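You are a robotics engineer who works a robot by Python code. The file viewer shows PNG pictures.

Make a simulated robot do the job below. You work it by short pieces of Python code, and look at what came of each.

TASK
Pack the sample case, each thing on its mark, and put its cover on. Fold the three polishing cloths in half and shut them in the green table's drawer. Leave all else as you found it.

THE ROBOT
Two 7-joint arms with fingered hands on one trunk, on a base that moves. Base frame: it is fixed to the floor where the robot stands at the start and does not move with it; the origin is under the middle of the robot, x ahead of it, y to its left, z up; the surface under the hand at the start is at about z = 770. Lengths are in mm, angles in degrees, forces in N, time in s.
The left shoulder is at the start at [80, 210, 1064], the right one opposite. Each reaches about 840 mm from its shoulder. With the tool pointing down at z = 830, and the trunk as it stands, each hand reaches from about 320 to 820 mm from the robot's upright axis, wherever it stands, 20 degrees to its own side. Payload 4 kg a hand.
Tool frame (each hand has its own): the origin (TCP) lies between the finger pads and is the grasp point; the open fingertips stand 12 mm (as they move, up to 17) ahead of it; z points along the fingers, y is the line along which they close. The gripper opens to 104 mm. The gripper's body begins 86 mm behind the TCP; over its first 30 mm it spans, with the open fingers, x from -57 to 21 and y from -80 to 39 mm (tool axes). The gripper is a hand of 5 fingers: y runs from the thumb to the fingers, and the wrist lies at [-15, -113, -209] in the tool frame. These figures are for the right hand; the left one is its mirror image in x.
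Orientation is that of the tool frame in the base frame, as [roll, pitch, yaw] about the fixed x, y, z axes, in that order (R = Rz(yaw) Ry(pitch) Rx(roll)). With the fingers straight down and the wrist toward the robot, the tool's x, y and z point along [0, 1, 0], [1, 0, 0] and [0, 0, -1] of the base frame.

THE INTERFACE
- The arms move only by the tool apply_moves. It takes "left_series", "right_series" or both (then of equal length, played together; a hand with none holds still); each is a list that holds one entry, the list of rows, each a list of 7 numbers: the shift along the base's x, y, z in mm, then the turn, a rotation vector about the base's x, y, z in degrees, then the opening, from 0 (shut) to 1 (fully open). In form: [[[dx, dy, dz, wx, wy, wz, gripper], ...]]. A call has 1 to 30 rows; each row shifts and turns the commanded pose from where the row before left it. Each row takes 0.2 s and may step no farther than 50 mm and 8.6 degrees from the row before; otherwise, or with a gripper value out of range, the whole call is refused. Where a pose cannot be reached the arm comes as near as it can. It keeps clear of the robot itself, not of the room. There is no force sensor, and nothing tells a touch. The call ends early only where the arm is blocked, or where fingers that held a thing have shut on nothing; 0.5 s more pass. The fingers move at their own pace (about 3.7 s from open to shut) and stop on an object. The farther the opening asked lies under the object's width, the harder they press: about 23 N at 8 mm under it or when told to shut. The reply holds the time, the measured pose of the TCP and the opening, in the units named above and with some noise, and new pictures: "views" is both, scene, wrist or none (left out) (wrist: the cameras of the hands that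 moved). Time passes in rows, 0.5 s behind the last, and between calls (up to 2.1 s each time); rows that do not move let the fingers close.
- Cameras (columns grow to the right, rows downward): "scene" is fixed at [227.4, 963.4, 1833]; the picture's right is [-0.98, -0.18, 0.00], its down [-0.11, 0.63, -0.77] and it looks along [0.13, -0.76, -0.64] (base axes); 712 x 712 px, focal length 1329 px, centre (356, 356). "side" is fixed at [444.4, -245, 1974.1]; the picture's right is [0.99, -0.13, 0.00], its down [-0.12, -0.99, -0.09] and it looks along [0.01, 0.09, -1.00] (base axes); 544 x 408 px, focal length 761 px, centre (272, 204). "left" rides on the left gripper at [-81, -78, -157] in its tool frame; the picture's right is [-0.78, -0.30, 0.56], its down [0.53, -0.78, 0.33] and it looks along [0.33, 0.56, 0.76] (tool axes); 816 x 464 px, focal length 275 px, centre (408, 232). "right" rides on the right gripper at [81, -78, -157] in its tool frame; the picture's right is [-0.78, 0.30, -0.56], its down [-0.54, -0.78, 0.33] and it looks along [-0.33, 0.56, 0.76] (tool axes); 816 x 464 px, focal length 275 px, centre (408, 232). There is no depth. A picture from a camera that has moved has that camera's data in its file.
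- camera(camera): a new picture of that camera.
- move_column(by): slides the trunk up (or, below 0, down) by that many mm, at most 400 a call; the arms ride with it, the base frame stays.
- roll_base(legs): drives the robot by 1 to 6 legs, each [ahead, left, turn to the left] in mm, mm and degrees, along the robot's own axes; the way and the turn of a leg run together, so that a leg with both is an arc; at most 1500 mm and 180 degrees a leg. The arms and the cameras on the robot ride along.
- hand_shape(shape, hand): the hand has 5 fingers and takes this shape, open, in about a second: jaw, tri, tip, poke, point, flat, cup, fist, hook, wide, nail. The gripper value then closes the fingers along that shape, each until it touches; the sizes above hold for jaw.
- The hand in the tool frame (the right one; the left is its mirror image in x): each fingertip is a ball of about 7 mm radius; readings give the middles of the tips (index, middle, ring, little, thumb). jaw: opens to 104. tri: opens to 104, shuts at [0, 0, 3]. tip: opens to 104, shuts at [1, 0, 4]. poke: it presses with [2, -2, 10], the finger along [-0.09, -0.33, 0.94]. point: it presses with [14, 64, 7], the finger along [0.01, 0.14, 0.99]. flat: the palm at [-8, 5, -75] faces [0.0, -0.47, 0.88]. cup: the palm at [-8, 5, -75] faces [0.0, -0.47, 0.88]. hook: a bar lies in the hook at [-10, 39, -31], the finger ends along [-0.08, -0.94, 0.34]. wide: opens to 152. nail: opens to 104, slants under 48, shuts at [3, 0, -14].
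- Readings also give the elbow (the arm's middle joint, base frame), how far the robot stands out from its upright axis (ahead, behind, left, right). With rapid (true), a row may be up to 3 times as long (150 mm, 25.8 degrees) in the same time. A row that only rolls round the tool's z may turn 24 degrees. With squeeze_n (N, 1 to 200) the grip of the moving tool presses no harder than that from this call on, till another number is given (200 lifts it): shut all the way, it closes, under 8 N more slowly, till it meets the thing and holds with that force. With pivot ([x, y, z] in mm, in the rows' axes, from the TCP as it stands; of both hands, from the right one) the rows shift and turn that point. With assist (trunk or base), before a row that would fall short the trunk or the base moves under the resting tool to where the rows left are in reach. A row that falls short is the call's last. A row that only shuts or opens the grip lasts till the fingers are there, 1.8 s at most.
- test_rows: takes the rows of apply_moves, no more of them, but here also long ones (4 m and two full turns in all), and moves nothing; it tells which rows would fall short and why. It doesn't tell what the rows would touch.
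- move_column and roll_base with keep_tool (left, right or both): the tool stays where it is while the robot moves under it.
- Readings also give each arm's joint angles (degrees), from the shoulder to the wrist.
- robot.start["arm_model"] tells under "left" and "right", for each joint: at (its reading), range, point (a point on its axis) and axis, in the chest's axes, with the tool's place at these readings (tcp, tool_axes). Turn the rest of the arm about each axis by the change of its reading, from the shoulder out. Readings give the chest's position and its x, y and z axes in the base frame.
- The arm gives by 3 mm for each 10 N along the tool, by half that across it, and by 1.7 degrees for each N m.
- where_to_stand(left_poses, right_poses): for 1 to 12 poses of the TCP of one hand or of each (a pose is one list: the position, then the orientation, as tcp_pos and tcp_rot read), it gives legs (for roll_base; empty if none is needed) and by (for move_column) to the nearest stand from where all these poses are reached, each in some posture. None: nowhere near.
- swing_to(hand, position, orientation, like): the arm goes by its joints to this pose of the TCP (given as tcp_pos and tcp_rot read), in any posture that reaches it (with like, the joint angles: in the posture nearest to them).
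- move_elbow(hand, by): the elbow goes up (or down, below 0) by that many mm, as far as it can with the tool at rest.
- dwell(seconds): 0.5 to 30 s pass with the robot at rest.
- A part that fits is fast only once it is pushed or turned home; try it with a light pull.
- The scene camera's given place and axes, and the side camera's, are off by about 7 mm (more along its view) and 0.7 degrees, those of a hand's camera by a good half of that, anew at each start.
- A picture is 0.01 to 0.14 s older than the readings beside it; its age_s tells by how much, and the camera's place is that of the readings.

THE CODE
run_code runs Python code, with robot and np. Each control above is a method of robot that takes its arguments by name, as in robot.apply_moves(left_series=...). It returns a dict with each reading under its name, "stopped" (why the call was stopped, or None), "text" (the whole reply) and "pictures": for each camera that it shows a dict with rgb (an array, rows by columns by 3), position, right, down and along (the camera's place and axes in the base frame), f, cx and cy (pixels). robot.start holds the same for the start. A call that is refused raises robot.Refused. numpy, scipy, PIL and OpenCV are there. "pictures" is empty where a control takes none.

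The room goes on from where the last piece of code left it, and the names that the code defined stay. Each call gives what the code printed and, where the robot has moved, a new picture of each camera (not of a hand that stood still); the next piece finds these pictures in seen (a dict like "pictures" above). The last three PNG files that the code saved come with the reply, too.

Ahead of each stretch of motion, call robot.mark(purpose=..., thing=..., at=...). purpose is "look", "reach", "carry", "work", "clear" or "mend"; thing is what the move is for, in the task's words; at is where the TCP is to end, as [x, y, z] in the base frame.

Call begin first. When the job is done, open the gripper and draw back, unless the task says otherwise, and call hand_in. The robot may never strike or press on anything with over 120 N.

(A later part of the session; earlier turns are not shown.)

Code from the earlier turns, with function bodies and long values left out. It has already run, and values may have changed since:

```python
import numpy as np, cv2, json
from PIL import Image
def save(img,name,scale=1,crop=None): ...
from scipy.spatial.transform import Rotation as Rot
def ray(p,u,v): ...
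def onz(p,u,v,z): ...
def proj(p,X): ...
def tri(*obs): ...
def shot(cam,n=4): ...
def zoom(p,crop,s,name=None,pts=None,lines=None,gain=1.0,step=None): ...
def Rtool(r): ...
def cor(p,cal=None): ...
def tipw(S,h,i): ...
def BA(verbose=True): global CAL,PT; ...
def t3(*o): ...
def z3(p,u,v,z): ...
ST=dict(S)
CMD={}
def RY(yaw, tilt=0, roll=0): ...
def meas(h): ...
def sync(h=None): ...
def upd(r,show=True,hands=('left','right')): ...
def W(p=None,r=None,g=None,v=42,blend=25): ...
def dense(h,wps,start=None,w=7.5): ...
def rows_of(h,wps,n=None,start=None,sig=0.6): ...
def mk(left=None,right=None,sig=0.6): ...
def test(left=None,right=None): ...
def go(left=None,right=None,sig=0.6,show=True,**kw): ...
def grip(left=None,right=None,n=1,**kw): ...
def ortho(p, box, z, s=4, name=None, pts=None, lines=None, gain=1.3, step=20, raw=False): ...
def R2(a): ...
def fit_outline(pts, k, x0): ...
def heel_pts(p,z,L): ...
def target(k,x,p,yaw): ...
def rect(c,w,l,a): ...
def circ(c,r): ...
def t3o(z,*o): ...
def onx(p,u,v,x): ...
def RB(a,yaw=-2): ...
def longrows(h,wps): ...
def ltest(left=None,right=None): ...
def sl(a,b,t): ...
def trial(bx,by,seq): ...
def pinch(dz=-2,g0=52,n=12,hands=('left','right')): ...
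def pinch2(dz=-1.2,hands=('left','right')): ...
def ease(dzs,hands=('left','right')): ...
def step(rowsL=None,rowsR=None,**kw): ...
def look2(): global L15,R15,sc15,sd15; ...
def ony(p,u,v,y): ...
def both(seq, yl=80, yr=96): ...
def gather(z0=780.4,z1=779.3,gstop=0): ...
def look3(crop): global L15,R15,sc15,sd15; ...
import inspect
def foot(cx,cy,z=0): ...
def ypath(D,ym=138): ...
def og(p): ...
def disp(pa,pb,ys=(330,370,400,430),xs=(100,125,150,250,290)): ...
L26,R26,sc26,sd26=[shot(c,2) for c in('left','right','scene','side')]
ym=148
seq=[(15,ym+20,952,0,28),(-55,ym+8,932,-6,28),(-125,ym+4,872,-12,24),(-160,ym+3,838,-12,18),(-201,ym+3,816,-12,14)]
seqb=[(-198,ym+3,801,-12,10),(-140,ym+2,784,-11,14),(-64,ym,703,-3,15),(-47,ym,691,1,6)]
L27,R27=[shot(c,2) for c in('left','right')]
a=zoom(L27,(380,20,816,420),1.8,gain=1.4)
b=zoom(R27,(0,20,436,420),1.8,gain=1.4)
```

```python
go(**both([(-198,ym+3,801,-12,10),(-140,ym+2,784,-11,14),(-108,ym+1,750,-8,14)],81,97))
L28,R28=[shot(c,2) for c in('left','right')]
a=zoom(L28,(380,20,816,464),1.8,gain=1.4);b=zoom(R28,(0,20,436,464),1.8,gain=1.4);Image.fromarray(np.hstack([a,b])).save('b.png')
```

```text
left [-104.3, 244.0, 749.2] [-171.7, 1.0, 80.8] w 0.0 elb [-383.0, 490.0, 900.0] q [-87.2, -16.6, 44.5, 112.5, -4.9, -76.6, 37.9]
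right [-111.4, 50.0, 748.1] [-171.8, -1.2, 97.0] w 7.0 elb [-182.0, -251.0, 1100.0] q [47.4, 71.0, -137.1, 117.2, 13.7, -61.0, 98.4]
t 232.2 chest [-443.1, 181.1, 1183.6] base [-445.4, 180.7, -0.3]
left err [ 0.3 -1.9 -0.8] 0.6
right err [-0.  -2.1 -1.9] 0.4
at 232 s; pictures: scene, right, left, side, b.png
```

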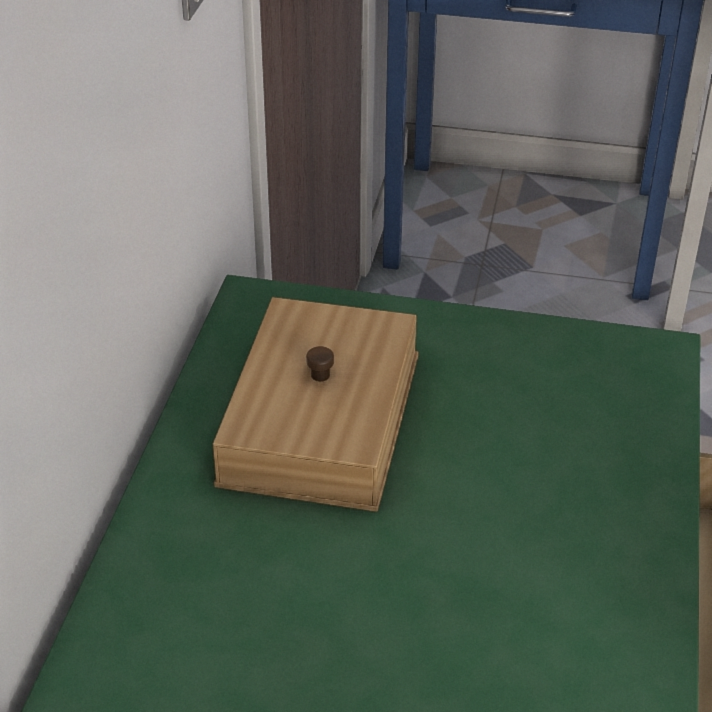

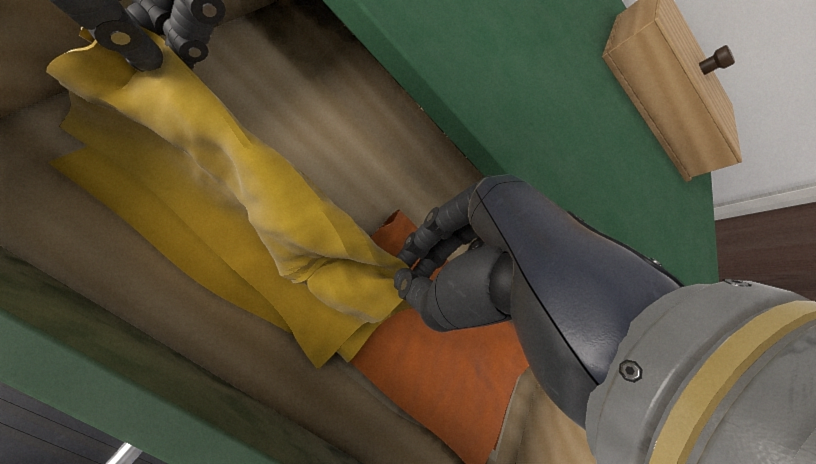

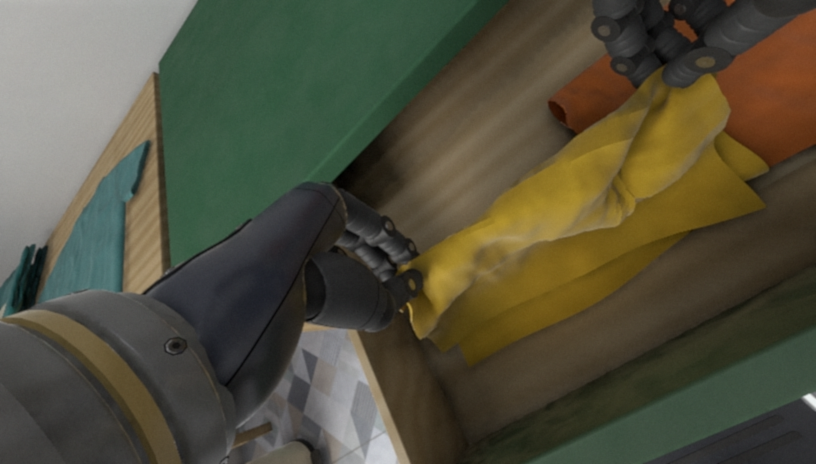

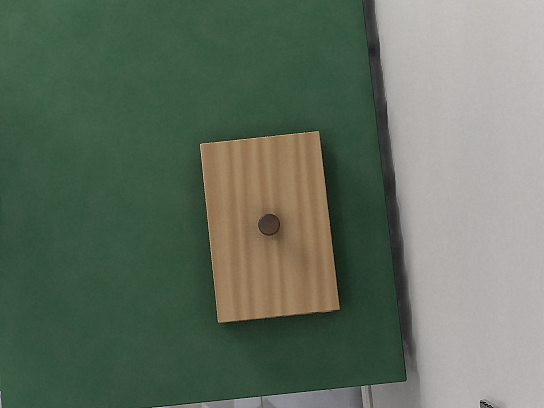

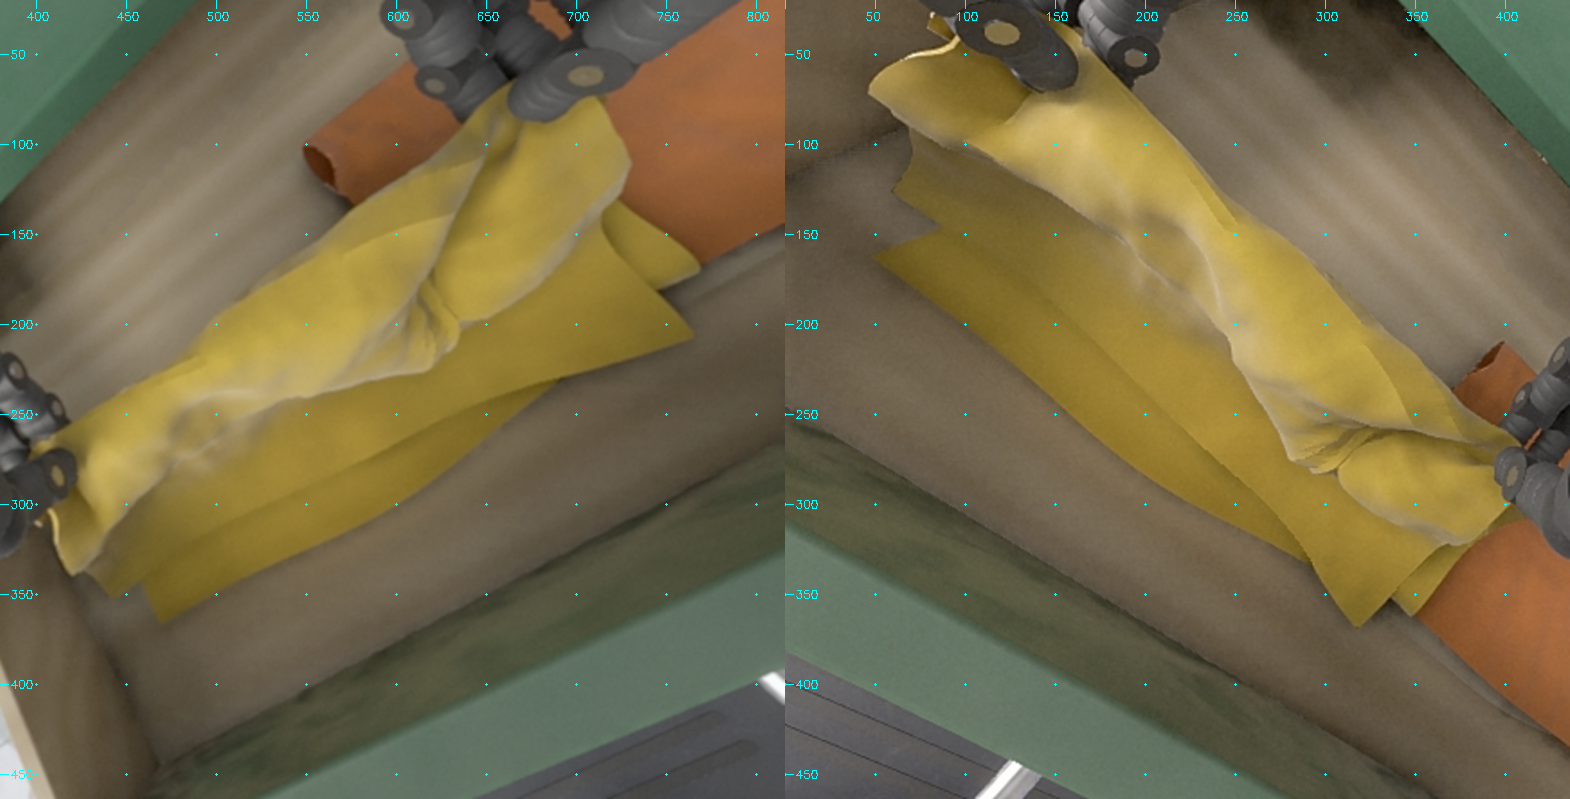

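```python
P_=both([(-64,ym,705,-3,15),(-47,ym,691,1,6)],81,97)
for w in P_['left']: w['p']=w['p']+[0,0,-4]
for w in P_['right']: w['p']=w['p']+[0,0,5]
go(**P_)
L29,R29=[shot(c,2) for c in('left','right')]
a=ortho(L29,(-250,20,-30,330),666,2.2);b=ortho(R29,(-250,20,-30,330),666,2.2)
Image.fromarray(np.hstack([a,b])).save('b.png')
```

```text
left [-43.3, 242.2, 686.3] [179.0, -0.1, 80.9] w 0.0 elb [-381.0, 477.0, 896.0] q [-88.1, -14.1, 47.1, 95.5, -13.6, -54.8, 40.8]
right [-50.1, 49.4, 694.4] [179.2, -0.1, 97.3] w 7.0 elb [-188.0, -236.0, 1059.0] q [46.3, 62.6, -138.4, 101.4, -1.3, -54.6, 102.0]
t 234.7 chest [-443.1, 181.2, 1183.7] base [-445.4, 180.7, -0.3]
left err [ 0.3 -2.7 -0.7] 0.1
right err [ 0.3 -1.7 -1.6] 0.4
at 235 s; pictures: scene, right, left, side, b.png
```

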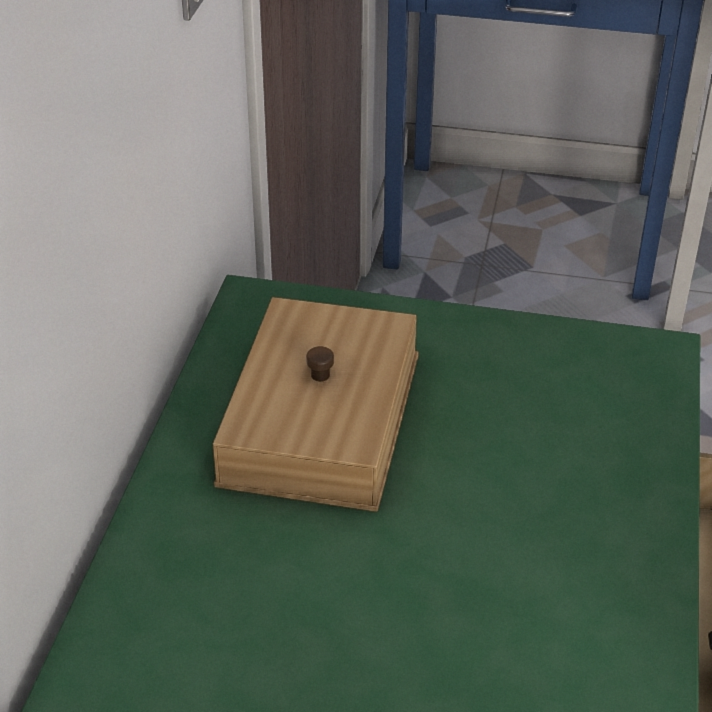

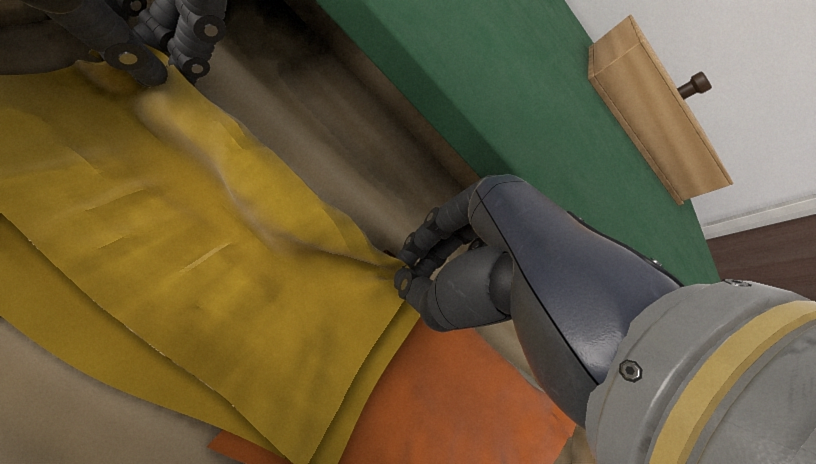

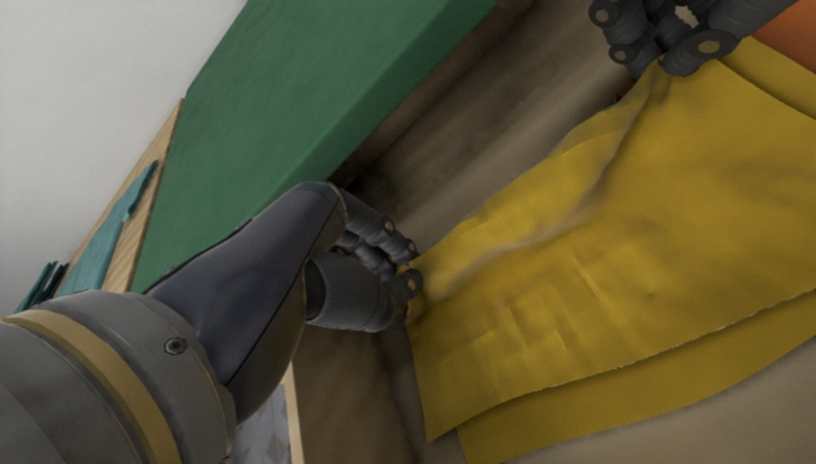

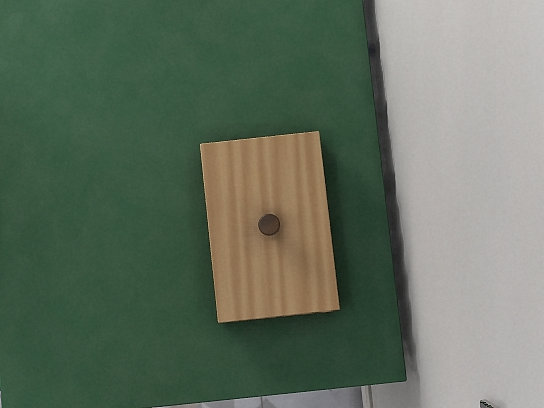

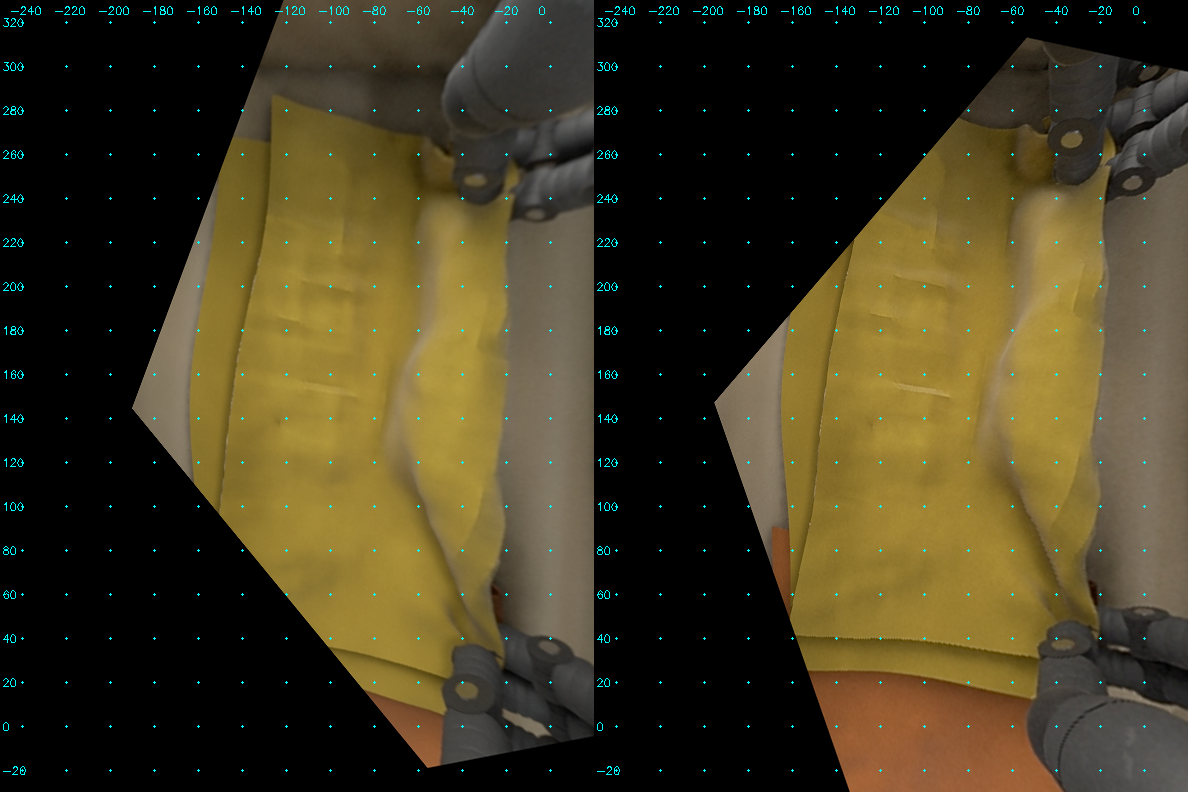

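```python
robot.mark(purpose='clear',thing='yellow polishing cloth',at=[-80,148,815])
grip(left=30,right=30)
P_=both([(-50,ym,707,1,10),(-66,ym,723,0,14),(-80,ym,815,0,30)],81,97)
for w,d in zip(P_['right'],(5,3,0)): w['p']=w['p']+[-d*.6,0,d]
go(**P_)
L30,R30=[shot(c,3) for c in('left','right')]
a=ortho(L30,(-250,30,-60,330),666,2.4);b=ortho(R30,(-250,30,-60,330),666,2.4)
Image.fromarray(np.hstack([a,b])).save('b.png')
```

```text
left [-43.5, 242.3, 686.2] [179.0, -0.1, 81.0] w 30.0 elb [-381.0, 477.0, 896.0] q [-88.1, -14.1, 47.0, 95.5, -13.6, -54.9, 40.8]
right [-50.3, 49.5, 694.5] [179.2, -0.1, 97.3] w 29.6 elb [-188.0, -236.0, 1059.0] q [46.3, 62.6, -138.4, 101.5, -1.3, -54.6, 102.0]
t 235.9 chest [-443.1, 181.2, 1183.7] base [-445.4, 180.7, -0.3]
[[-5.9, 22.3, 3.8], [11.7, 21.8, 3.8], [27.7, 23.5, 0.0], [42.5, 23.9, -12.1], [-0.4, -23.3, 2.9]]
[[6.1, 22.1, 4.0], [-10.4, 22.5, 3.6], [-28.2, 22.2, 1.0], [-41.2, 24.9, -11.1], [-0.6, -23.1, 2.9]]
left [-76.8, 243.2, 814.6] [179.9, -0.2, 81.0] w 30.4 elb [-383.0, 464.0, 893.0] q [-86.9, -11.6, 47.8, 120.3, -11.2, -80.9, 31.9]
right [-82.9, 49.2, 813.1] [-180.0, -0.2, 97.2] w 30.0 elb [-184.0, -262.0, 1128.0] q [48.8, 76.8, -130.9, 125.4, 12.5, -66.9, 98.1]
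t 238.2 chest [-443.2, 181.1, 1183.6] base [-445.4, 180.7, -0.3]
left err [-0.2 -1.7 -0.4] 0.2
right err [ 0.5 -1.9 -1.9] 0.3
at 238 s; pictures: scene, right, left, side, b.png
```

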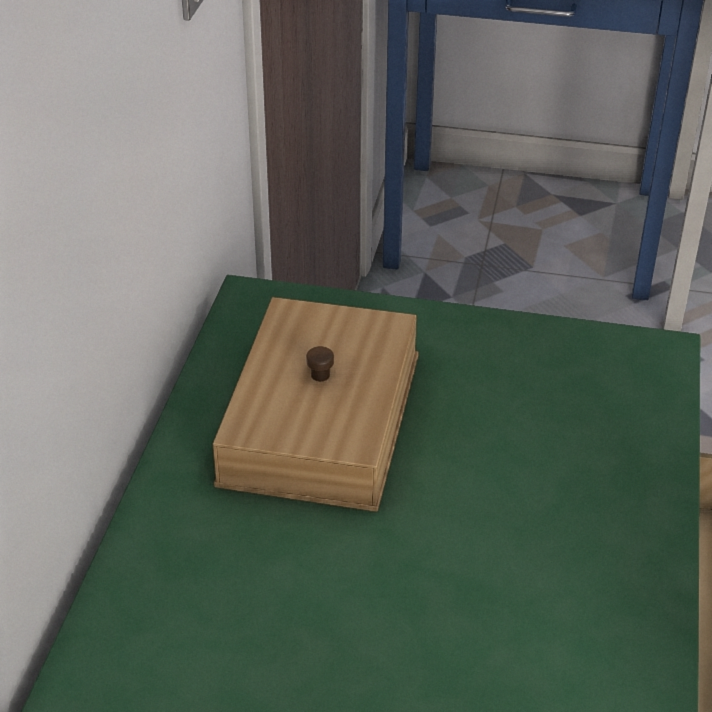

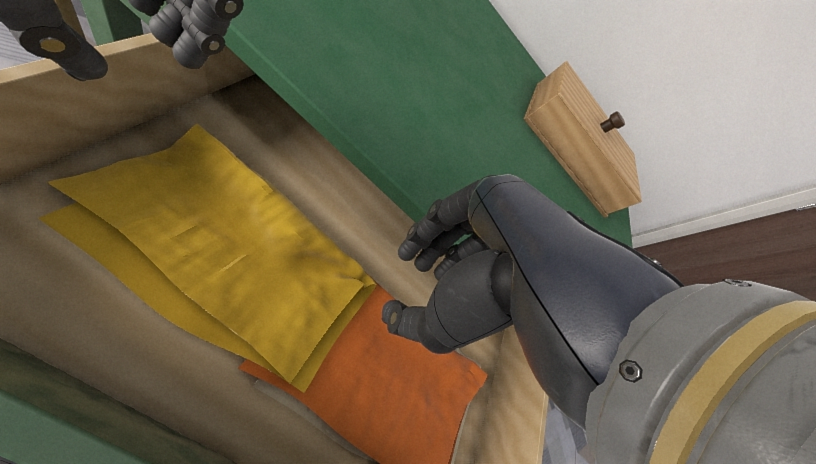

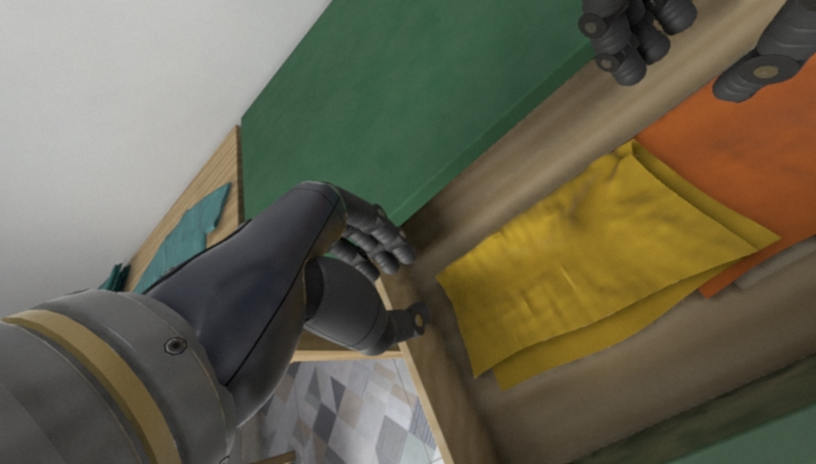

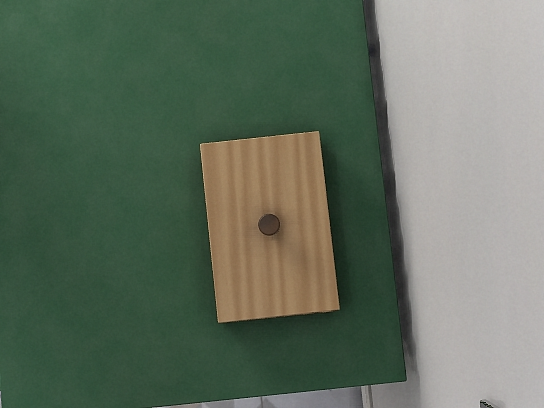

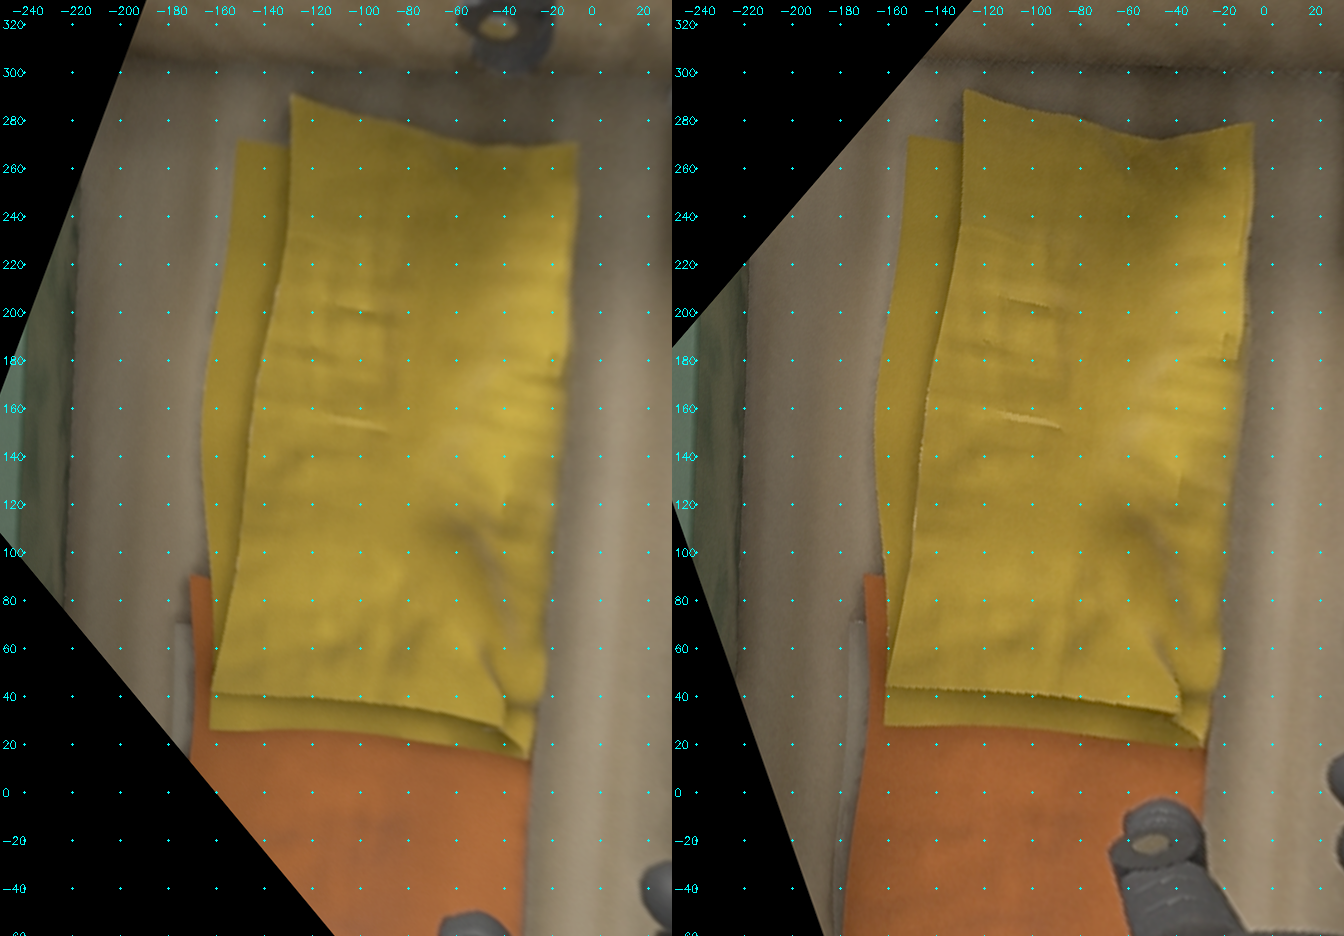

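```python
robot.mark(purpose='mend',thing='yellow polishing cloth',at=[-131,229,674])
rl=RY(81,1.0);rr=RY(94,1.0)
P_=dict(left=[W([-108,240,730],rl,v=30),W([-110,238,690],rl,v=18),W([-110,238,677],rl,v=5)],right=[W([-88,-90,800],rr,v=34),W([-88,-120,780],rr,v=18),W([-88,-126,770],rr,v=5)])
ltest(**P_)
go(**P_)
for k in range(5):
    e=meas('left')[0][2]-CMD['left'][0][2]
    print(k,round(e,2),ST['left_tcp_pos'],ST['left_fingertips'])
    break
L31,R31=[shot(c,3) for c in('left','right')]
a=ortho(L31,(-250,30,30,330),664,2.4);b=ortho(R31,(-250,30,-230,70),668,2.4)
Image.fromarray(np.hstack([a,b])).save('b.png')
```

```text
['every row is in reach', 'left fingertips at the last pose, as now bent (base frame): [[-89.0, 226.0, 673.0], [-86.0, 243.0, 673.0], [-83.0, 259.0, 677.0], [-78.0, 274.0, 689.0], [-132.0, 239.0, 673.0]]']
left [-109.3, 235.6, 676.3] [178.9, -0.2, 81.1] w 30.4 elb [-378.0, 525.0, 915.0] q [-88.0, -23.1, 30.1, 100.4, -22.1, -58.2, 61.7]
right [-88.0, -128.4, 767.5] [179.4, -0.4, 94.1] w 30.0 elb [-341.0, -328.0, 1178.0] q [82.5, 85.7, -143.4, 114.3, -2.5, -29.4, 92.3]
t 240.6 chest [-443.7, 180.7, 1184.1] base [-445.4, 180.7, -0.3]
left err [ 0.7 -2.4 -0.7] 0.2
right err [ 0.  -2.4 -2.5] 0.6
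0 -0.7 [-109.3, 235.6, 676.3] [[-5.9, 22.3, 3.8], [11.7, 21.8, 3.8], [27.7, 23.5, 0.0], [43.4, 25.1, -12.9], [-0.4, -23.3, 2.9]]
at 241 s; pictures: scene, right, left, side, b.png
```

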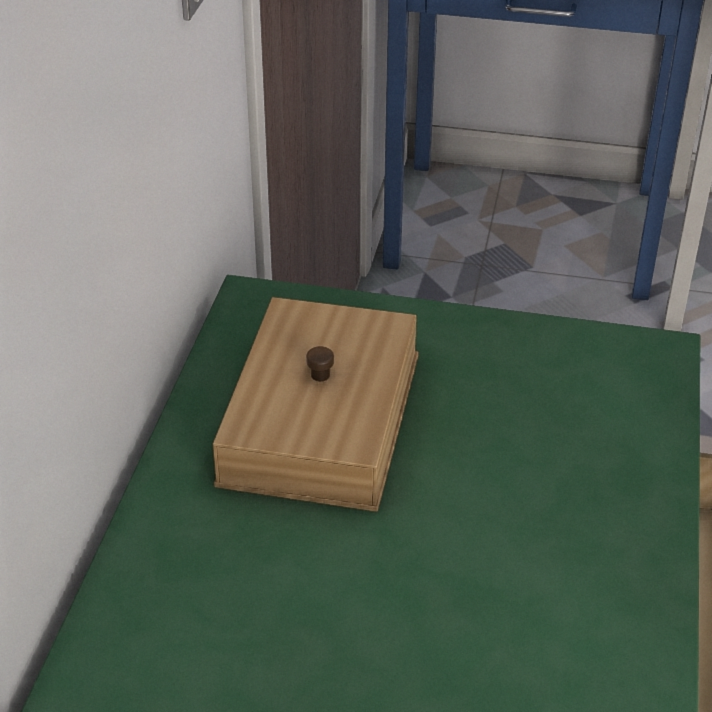

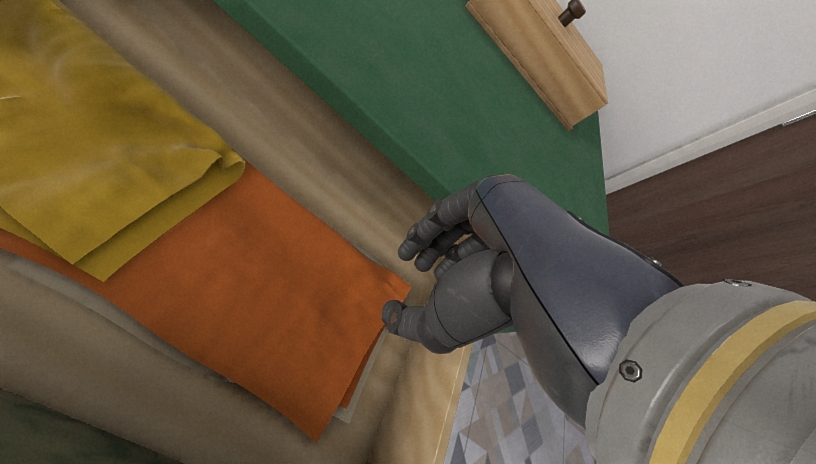

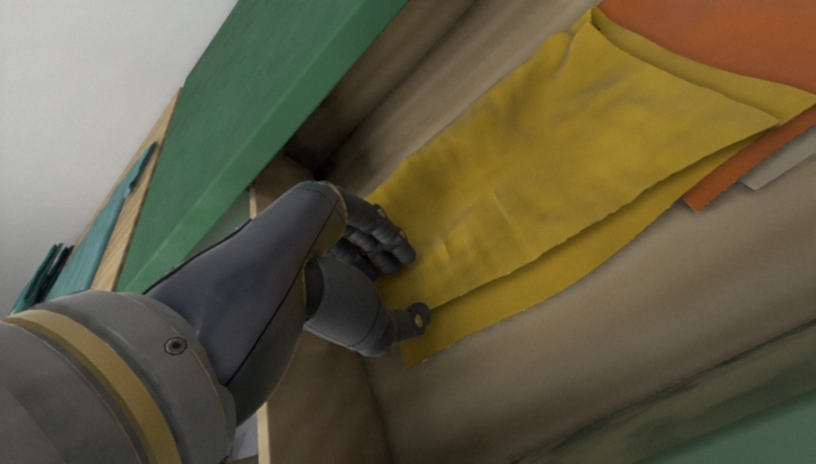

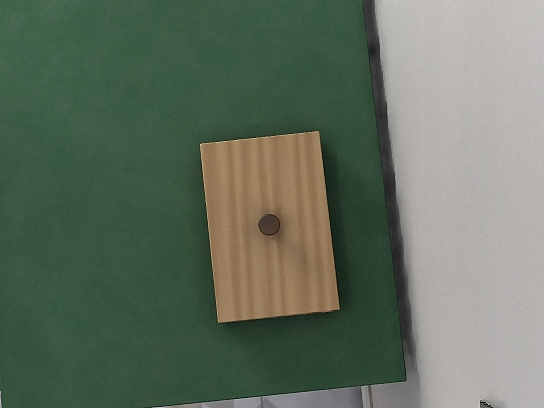

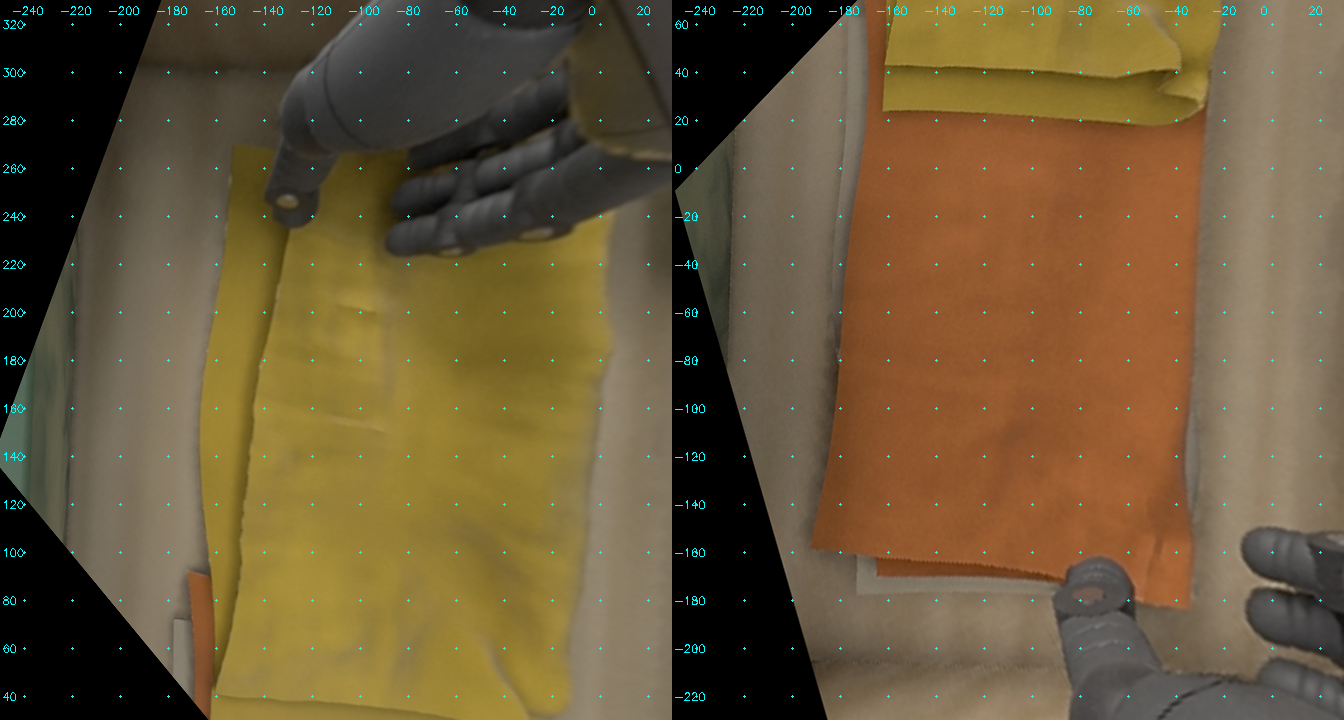

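```python
rl=RY(81,-4.0)
go(left=[W([-112,238,675.5],rl,v=3)])
for k in range(5):
    e=meas('left')[0][2]-CMD['left'][0][2]
    print(k,round(e,2),ST['left_tcp_pos'],ST['left_fingertips'][:2],np.round(tipw(ST,'left',0),1))
    if e>0.0: break
    step([[0,0,-1.5,30]])
L32=shot('left',3)
a=ortho(L31,(-200,30,30,330),664,2.6);b=ortho(L32,(-200,30,30,330),664,2.6)
Image.fromarray(np.hstack([a,b])).save('b.png')
```

```text
left [-112.3, 235.5, 674.8] [-176.0, 0.0, 81.1] w 30.4 elb [-379.0, 513.0, 910.0] q [-88.1, -20.9, 34.1, 100.2, -14.9, -61.2, 54.3]
t 241.7 chest [-443.7, 180.6, 1184.1] base [-445.4, 180.7, -0.3]
left err [-0.3 -2.5 -0.7] 0.1
0 -0.7 [-112.3, 235.5, 674.8] [[-5.9, 22.3, 3.8], [11.7, 21.8, 3.8]] [-91.5 226.3 669.5]
left [-111.6, 236.1, 673.2] -176.0 w 30.4 err [ 0.4 -1.9 -0.8] tips [[22.3, 3.8], [21.8, 3.8], [23.5, 0.0], [-23.3, 2.9]]
1 -0.8 [-111.6, 236.1, 673.2] [[-5.9, 22.3, 3.8], [11.7, 21.8, 3.8]] [-90.8 226.9 667.9]
left [-111.9, 235.3, 671.7] -176.0 w 30.4 err [ 0.1 -2.7 -0.8] tips [[22.3, 3.8], [21.8, 3.8], [23.5, 0.0], [-23.3, 2.9]]
2 -0.8 [-111.9, 235.3, 671.7] [[-5.9, 22.3, 3.8], [11.7, 21.8, 3.8]] [-91.1 226.1 666.4]
left [-111.3, 235.7, 670.3] -176.0 w 30.4 err [ 0.7 -2.3 -0.7] tips [[22.3, 3.8], [21.8, 3.8], [23.5, 0.0], [-23.3, 2.9]]
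3 -0.7 [-111.3, 235.7, 670.3] [[-5.9, 22.3, 3.8], [11.7, 21.8, 3.8]] [-90.5 226.5 665. ]
left [-111.7, 235.6, 669.1] -176.1 w 30.4 err [ 0.3 -2.4 -0.4] tips [[22.3, 3.8], [21.8, 3.8], [23.5, 0.0], [-23.3, 2.9]]
4 -0.4 [-111.7, 235.6, 669.1] [[-5.9, 22.3, 3.8], [11.7, 21.8, 3.8]] [-90.9 226.4 663.8]
left [-111.8, 235.5, 668.7] -176.2 w 30.4 err [ 0.2 -2.5  0.7] tips [[22.3, 3.8], [21.8, 3.8], [23.5, 0.0], [-23.3, 2.9]]
at 244 s; pictures: scene, left, side, b.png
```

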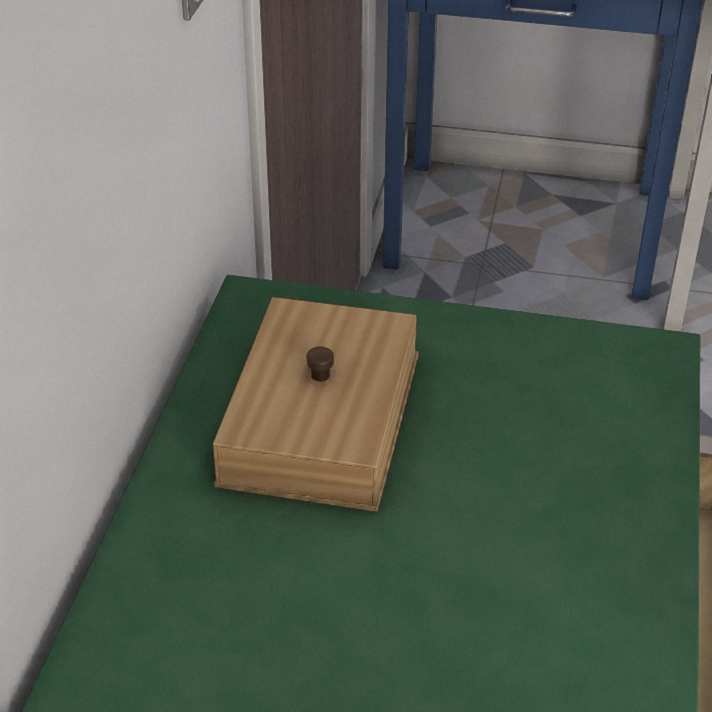

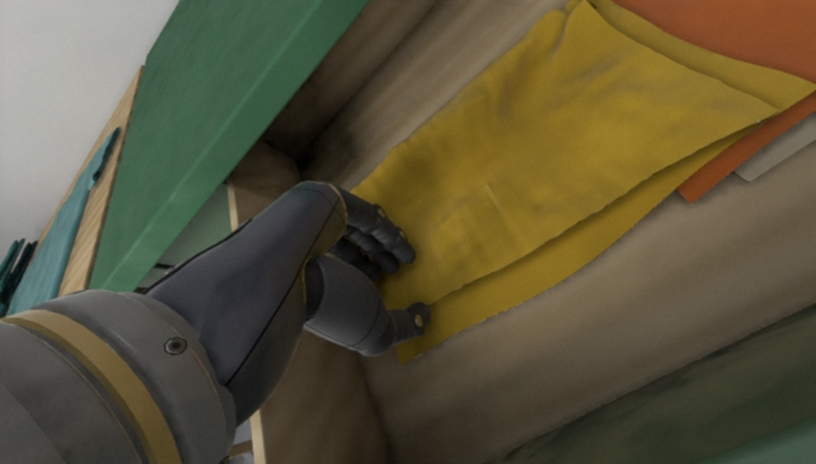

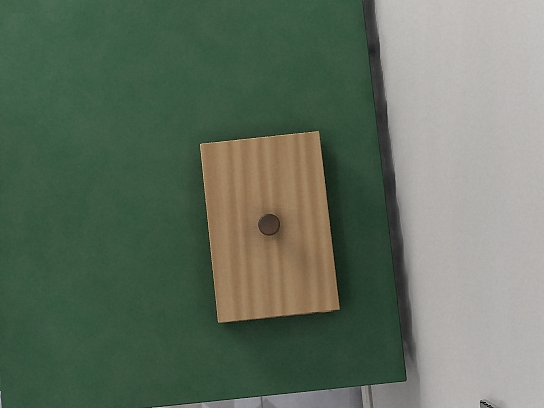

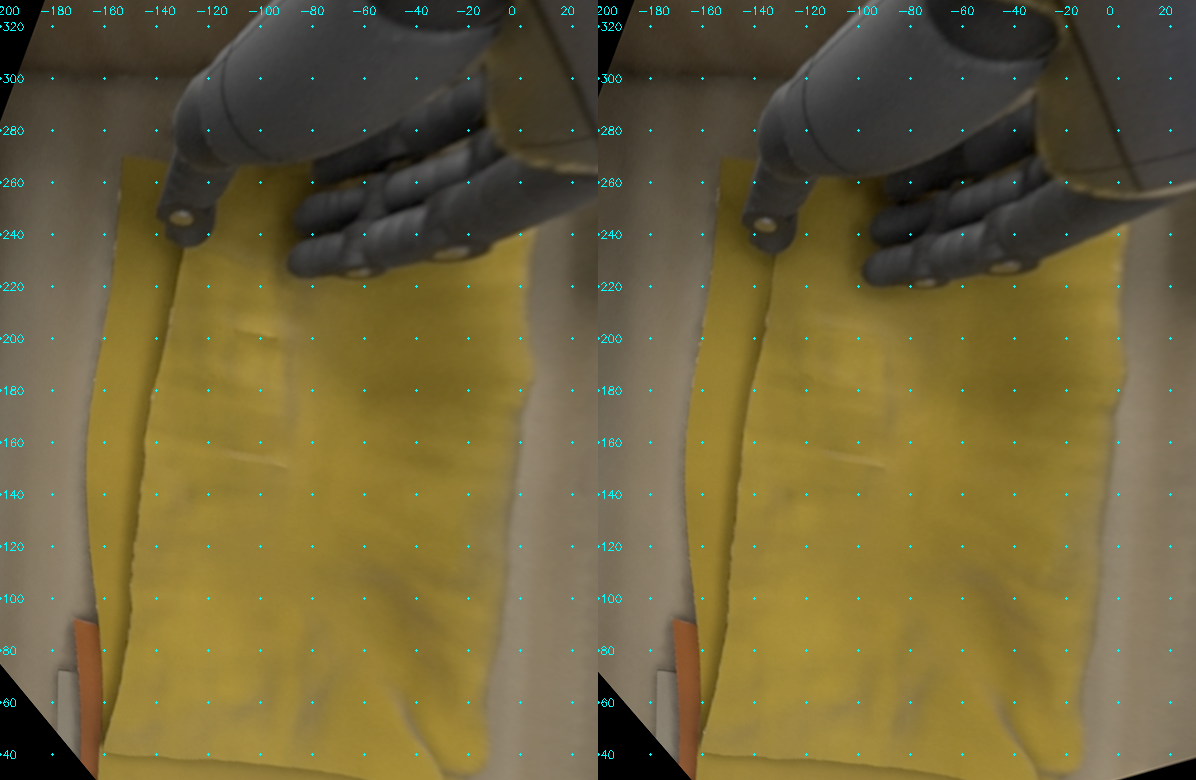

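```python
step([[-2,-1,0.3,30],[-3,-1.5,0,30],[-3,-1.5,0,30],[-2,-1,0,30]])
L33=shot('left',3)
a=ortho(L32,(-200,30,10,330),662,2.6);b=ortho(L33,(-200,30,10,330),662,2.6)
Image.fromarray(np.hstack([a,b])).save('b.png')
```

```text
left [-121.2, 230.7, 668.5] -176.3 w 31.2 err [ 0.8 -2.3  0.2] tips [[22.3, 3.8], [21.8, 3.8], [23.5, 0.0], [-23.3, 2.9]]
at 245 s; pictures: scene, left, side, b.png
```

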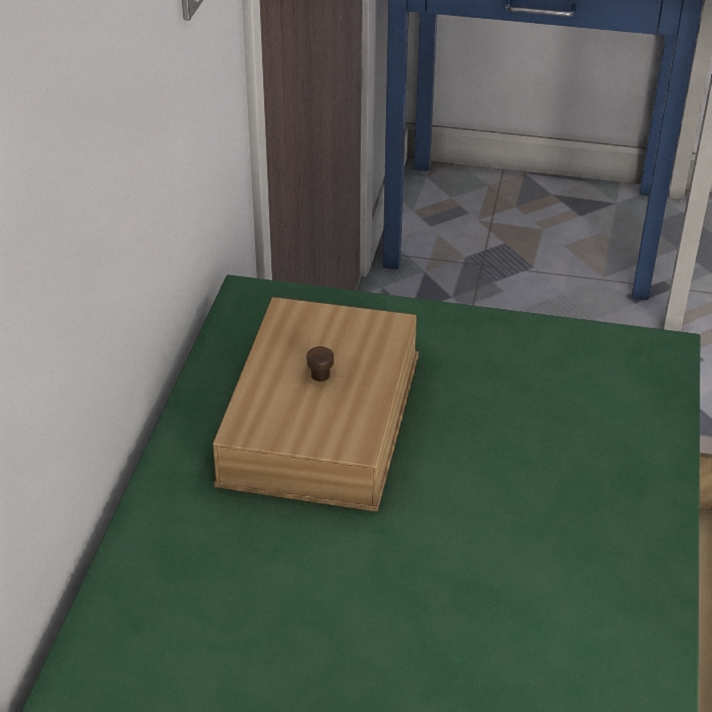

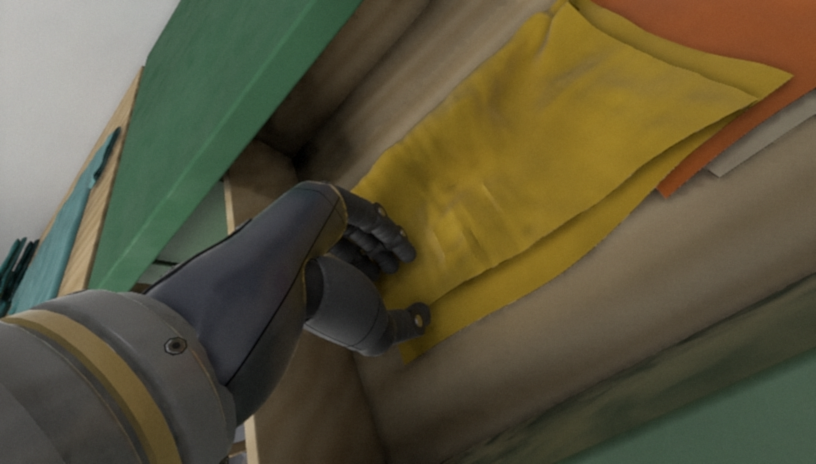

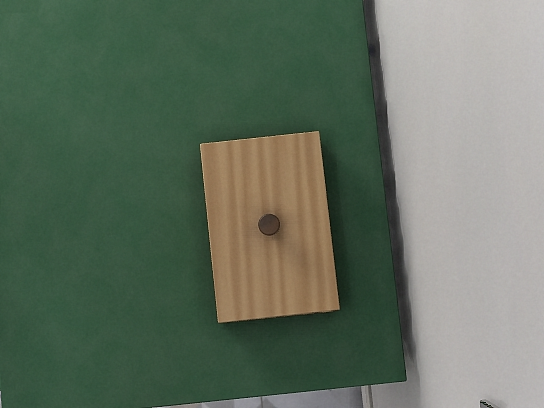

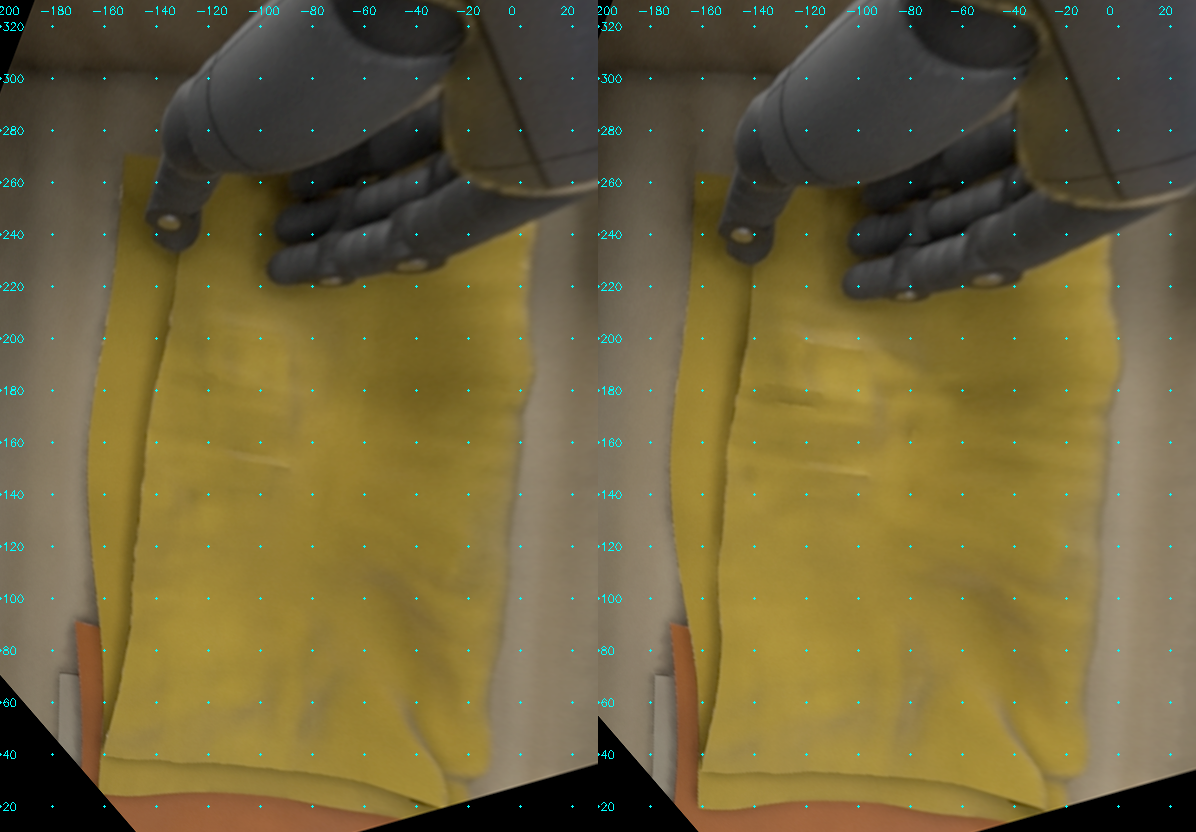

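```python
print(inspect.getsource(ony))
# back of the closed right hand, from the scene picture taken at t=225
p0=np.array([87.7,101.3,953.2])+[2,5,0];R0_=Rot.from_euler('xyz',[-180,0,97.1],degrees=True)
im=sc26['rgb'].copy()
pts=[]
for z in range(10,-131,-10):
    for y in (0,10,20,30,40,50,60):
        pts.append(p0+R0_.apply([6,y,z]))
zoom(sc26,(580,370,712,560),5,'a.png',pts=np.array(pts),gain=1.6)
print('bar ends',[ (n,[np.round(z3(p,u,v,695),1) for u,v in uv]) for n,p,uv in (('L27',L27,[(640,270),(797,175)]),('R27',R27,[(252,311),(355,383)]))])
a=ortho(L27,(-330,-180,-60,160),695,3);b=ortho(R27,(-330,-180,-60,160),695,3)
Image.fromarray(np.hstack([a,b])).save('b.png')
```

```text
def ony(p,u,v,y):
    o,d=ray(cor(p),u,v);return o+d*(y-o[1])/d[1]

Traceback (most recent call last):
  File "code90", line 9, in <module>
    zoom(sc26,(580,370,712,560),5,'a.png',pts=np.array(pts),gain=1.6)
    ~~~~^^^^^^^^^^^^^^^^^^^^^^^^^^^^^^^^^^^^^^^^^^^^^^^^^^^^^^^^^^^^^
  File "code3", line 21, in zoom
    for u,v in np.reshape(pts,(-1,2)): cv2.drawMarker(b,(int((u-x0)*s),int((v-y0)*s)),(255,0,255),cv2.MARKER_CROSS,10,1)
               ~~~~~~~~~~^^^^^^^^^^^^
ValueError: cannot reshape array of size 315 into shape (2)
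at 245 s; pictures: none, as the robot has not moved
```

```python
zoom(sc26,(580,370,712,560),5,'a.png',pts=proj(cor(sc26),np.array(pts)),gain=1.6)
a=ortho(L27,(-330,-180,-60,160),695,3);b=ortho(R27,(-330,-180,-60,160),695,3)
Image.fromarray(np.hstack([a,b])).save('b.png')
print(t3((L27,640,270),(R27,252,311)),t3((L27,797,175),(R27,355,383)))
```

```text
(array([-275.8,  117.2,  726. ]), [0.5, 0.5]) (array([-281.4,    3.6,  714.3]), [0.5, 0.5])
at 245 s; pictures: a.png, b.png
```

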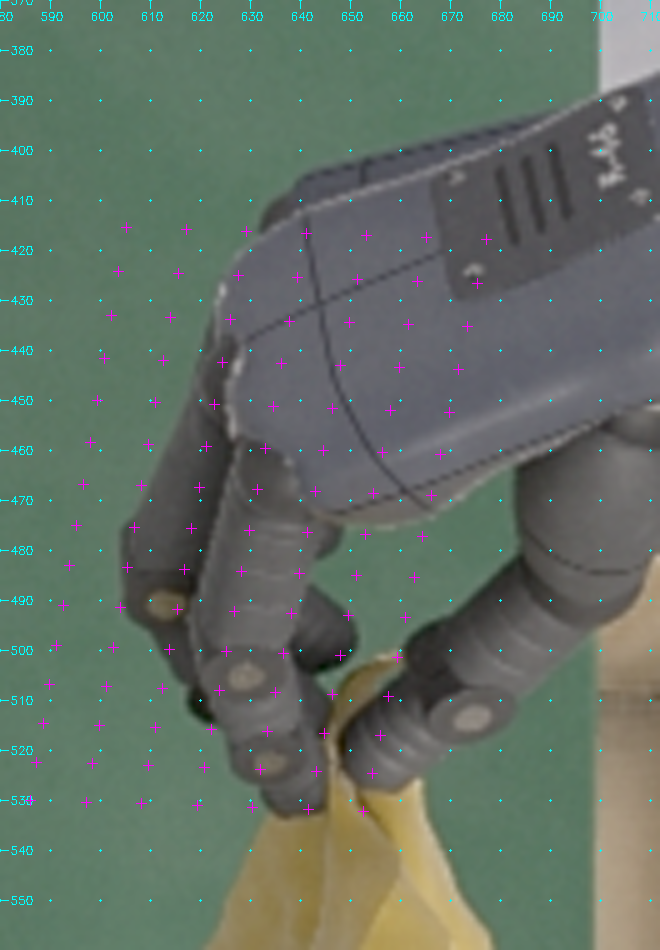

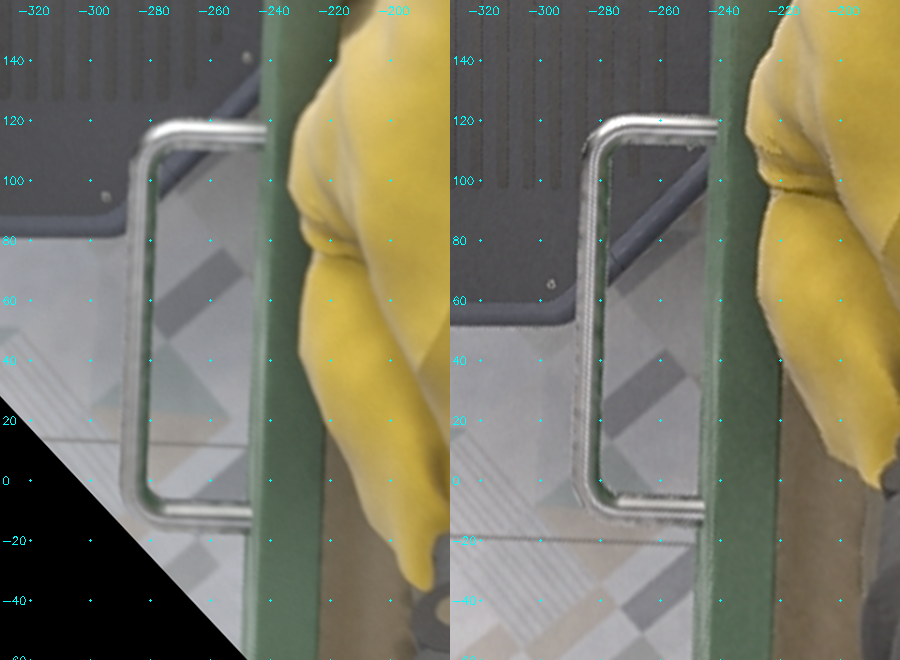

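```python
def pushpath(B,Y=0,t0=8,t1=10):
    o=np.array([B,Y,0.]);r0=RY(88.3,t0);r1=RY(88.3,t1)
    return [W(o+[-150,-90,800],RY(92,0),0),W(o+[-330,45,790],r0,0),W(o+[-345,62,740],r0,0),W(o+[-345,64,641],r0,0),W(o+[-190,60,641],r1,0),W(o+[-32,55,641],r1,0),W(o+[-110,55,700],r1,0),W(o+[-120,0,830],r1,0)]
for B,Y in ((0,0),(60,0),(100,0),(140,0),(100,80),(180,0)):
    print(B,Y);ltest(right=pushpath(B,Y))
```

```text
0 0
['right hand would fall short: row 2, 3, 4, 5, 6, 7, 8 (row 2: joint 1, 3 at its end (1 is at the shoulder); short by 209.0 mm and 8.0 degrees; another posture of the arm reaches the last pose; with assist the robot looks for a place from which the rows are in reach)']
60 0
['right hand would fall short: row 2, 3, 4, 5, 6 (row 2: joint 1, 3 at its end (1 is at the shoulder); short by 156.0 mm and 6.0 degrees; another posture of the arm reaches the last pose; with assist the robot looks for a place from which the rows are in reach)']
100 0
['right hand would fall short: row 2, 3, 4, 5, 6 (row 2: joint 3 at its end (1 is at the shoulder); short by 121.0 mm and 5.0 degrees; another posture of the arm reaches the last pose; with assist the robot looks for a place from which the rows are in reach)']
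140 0
['right hand would fall short: row 2, 3, 4, 5 (row 2: joint 3 at its end (1 is at the shoulder); short by 82.0 mm and 3.0 degrees; another posture of the arm reaches the last pose; with assist the robot looks for a place from which the rows are in reach)']
100 80
['every row is in reach']
180 0
['right hand would fall short: row 2, 3, 4, 5 (row 2: joint 3 at its end (1 is at the shoulder); short by 34.0 mm and 1.0 degrees; another posture of the arm reaches the last pose; with assist the robot looks for a place from which the rows are in reach)']
at 245 s; pictures: scene, side
```

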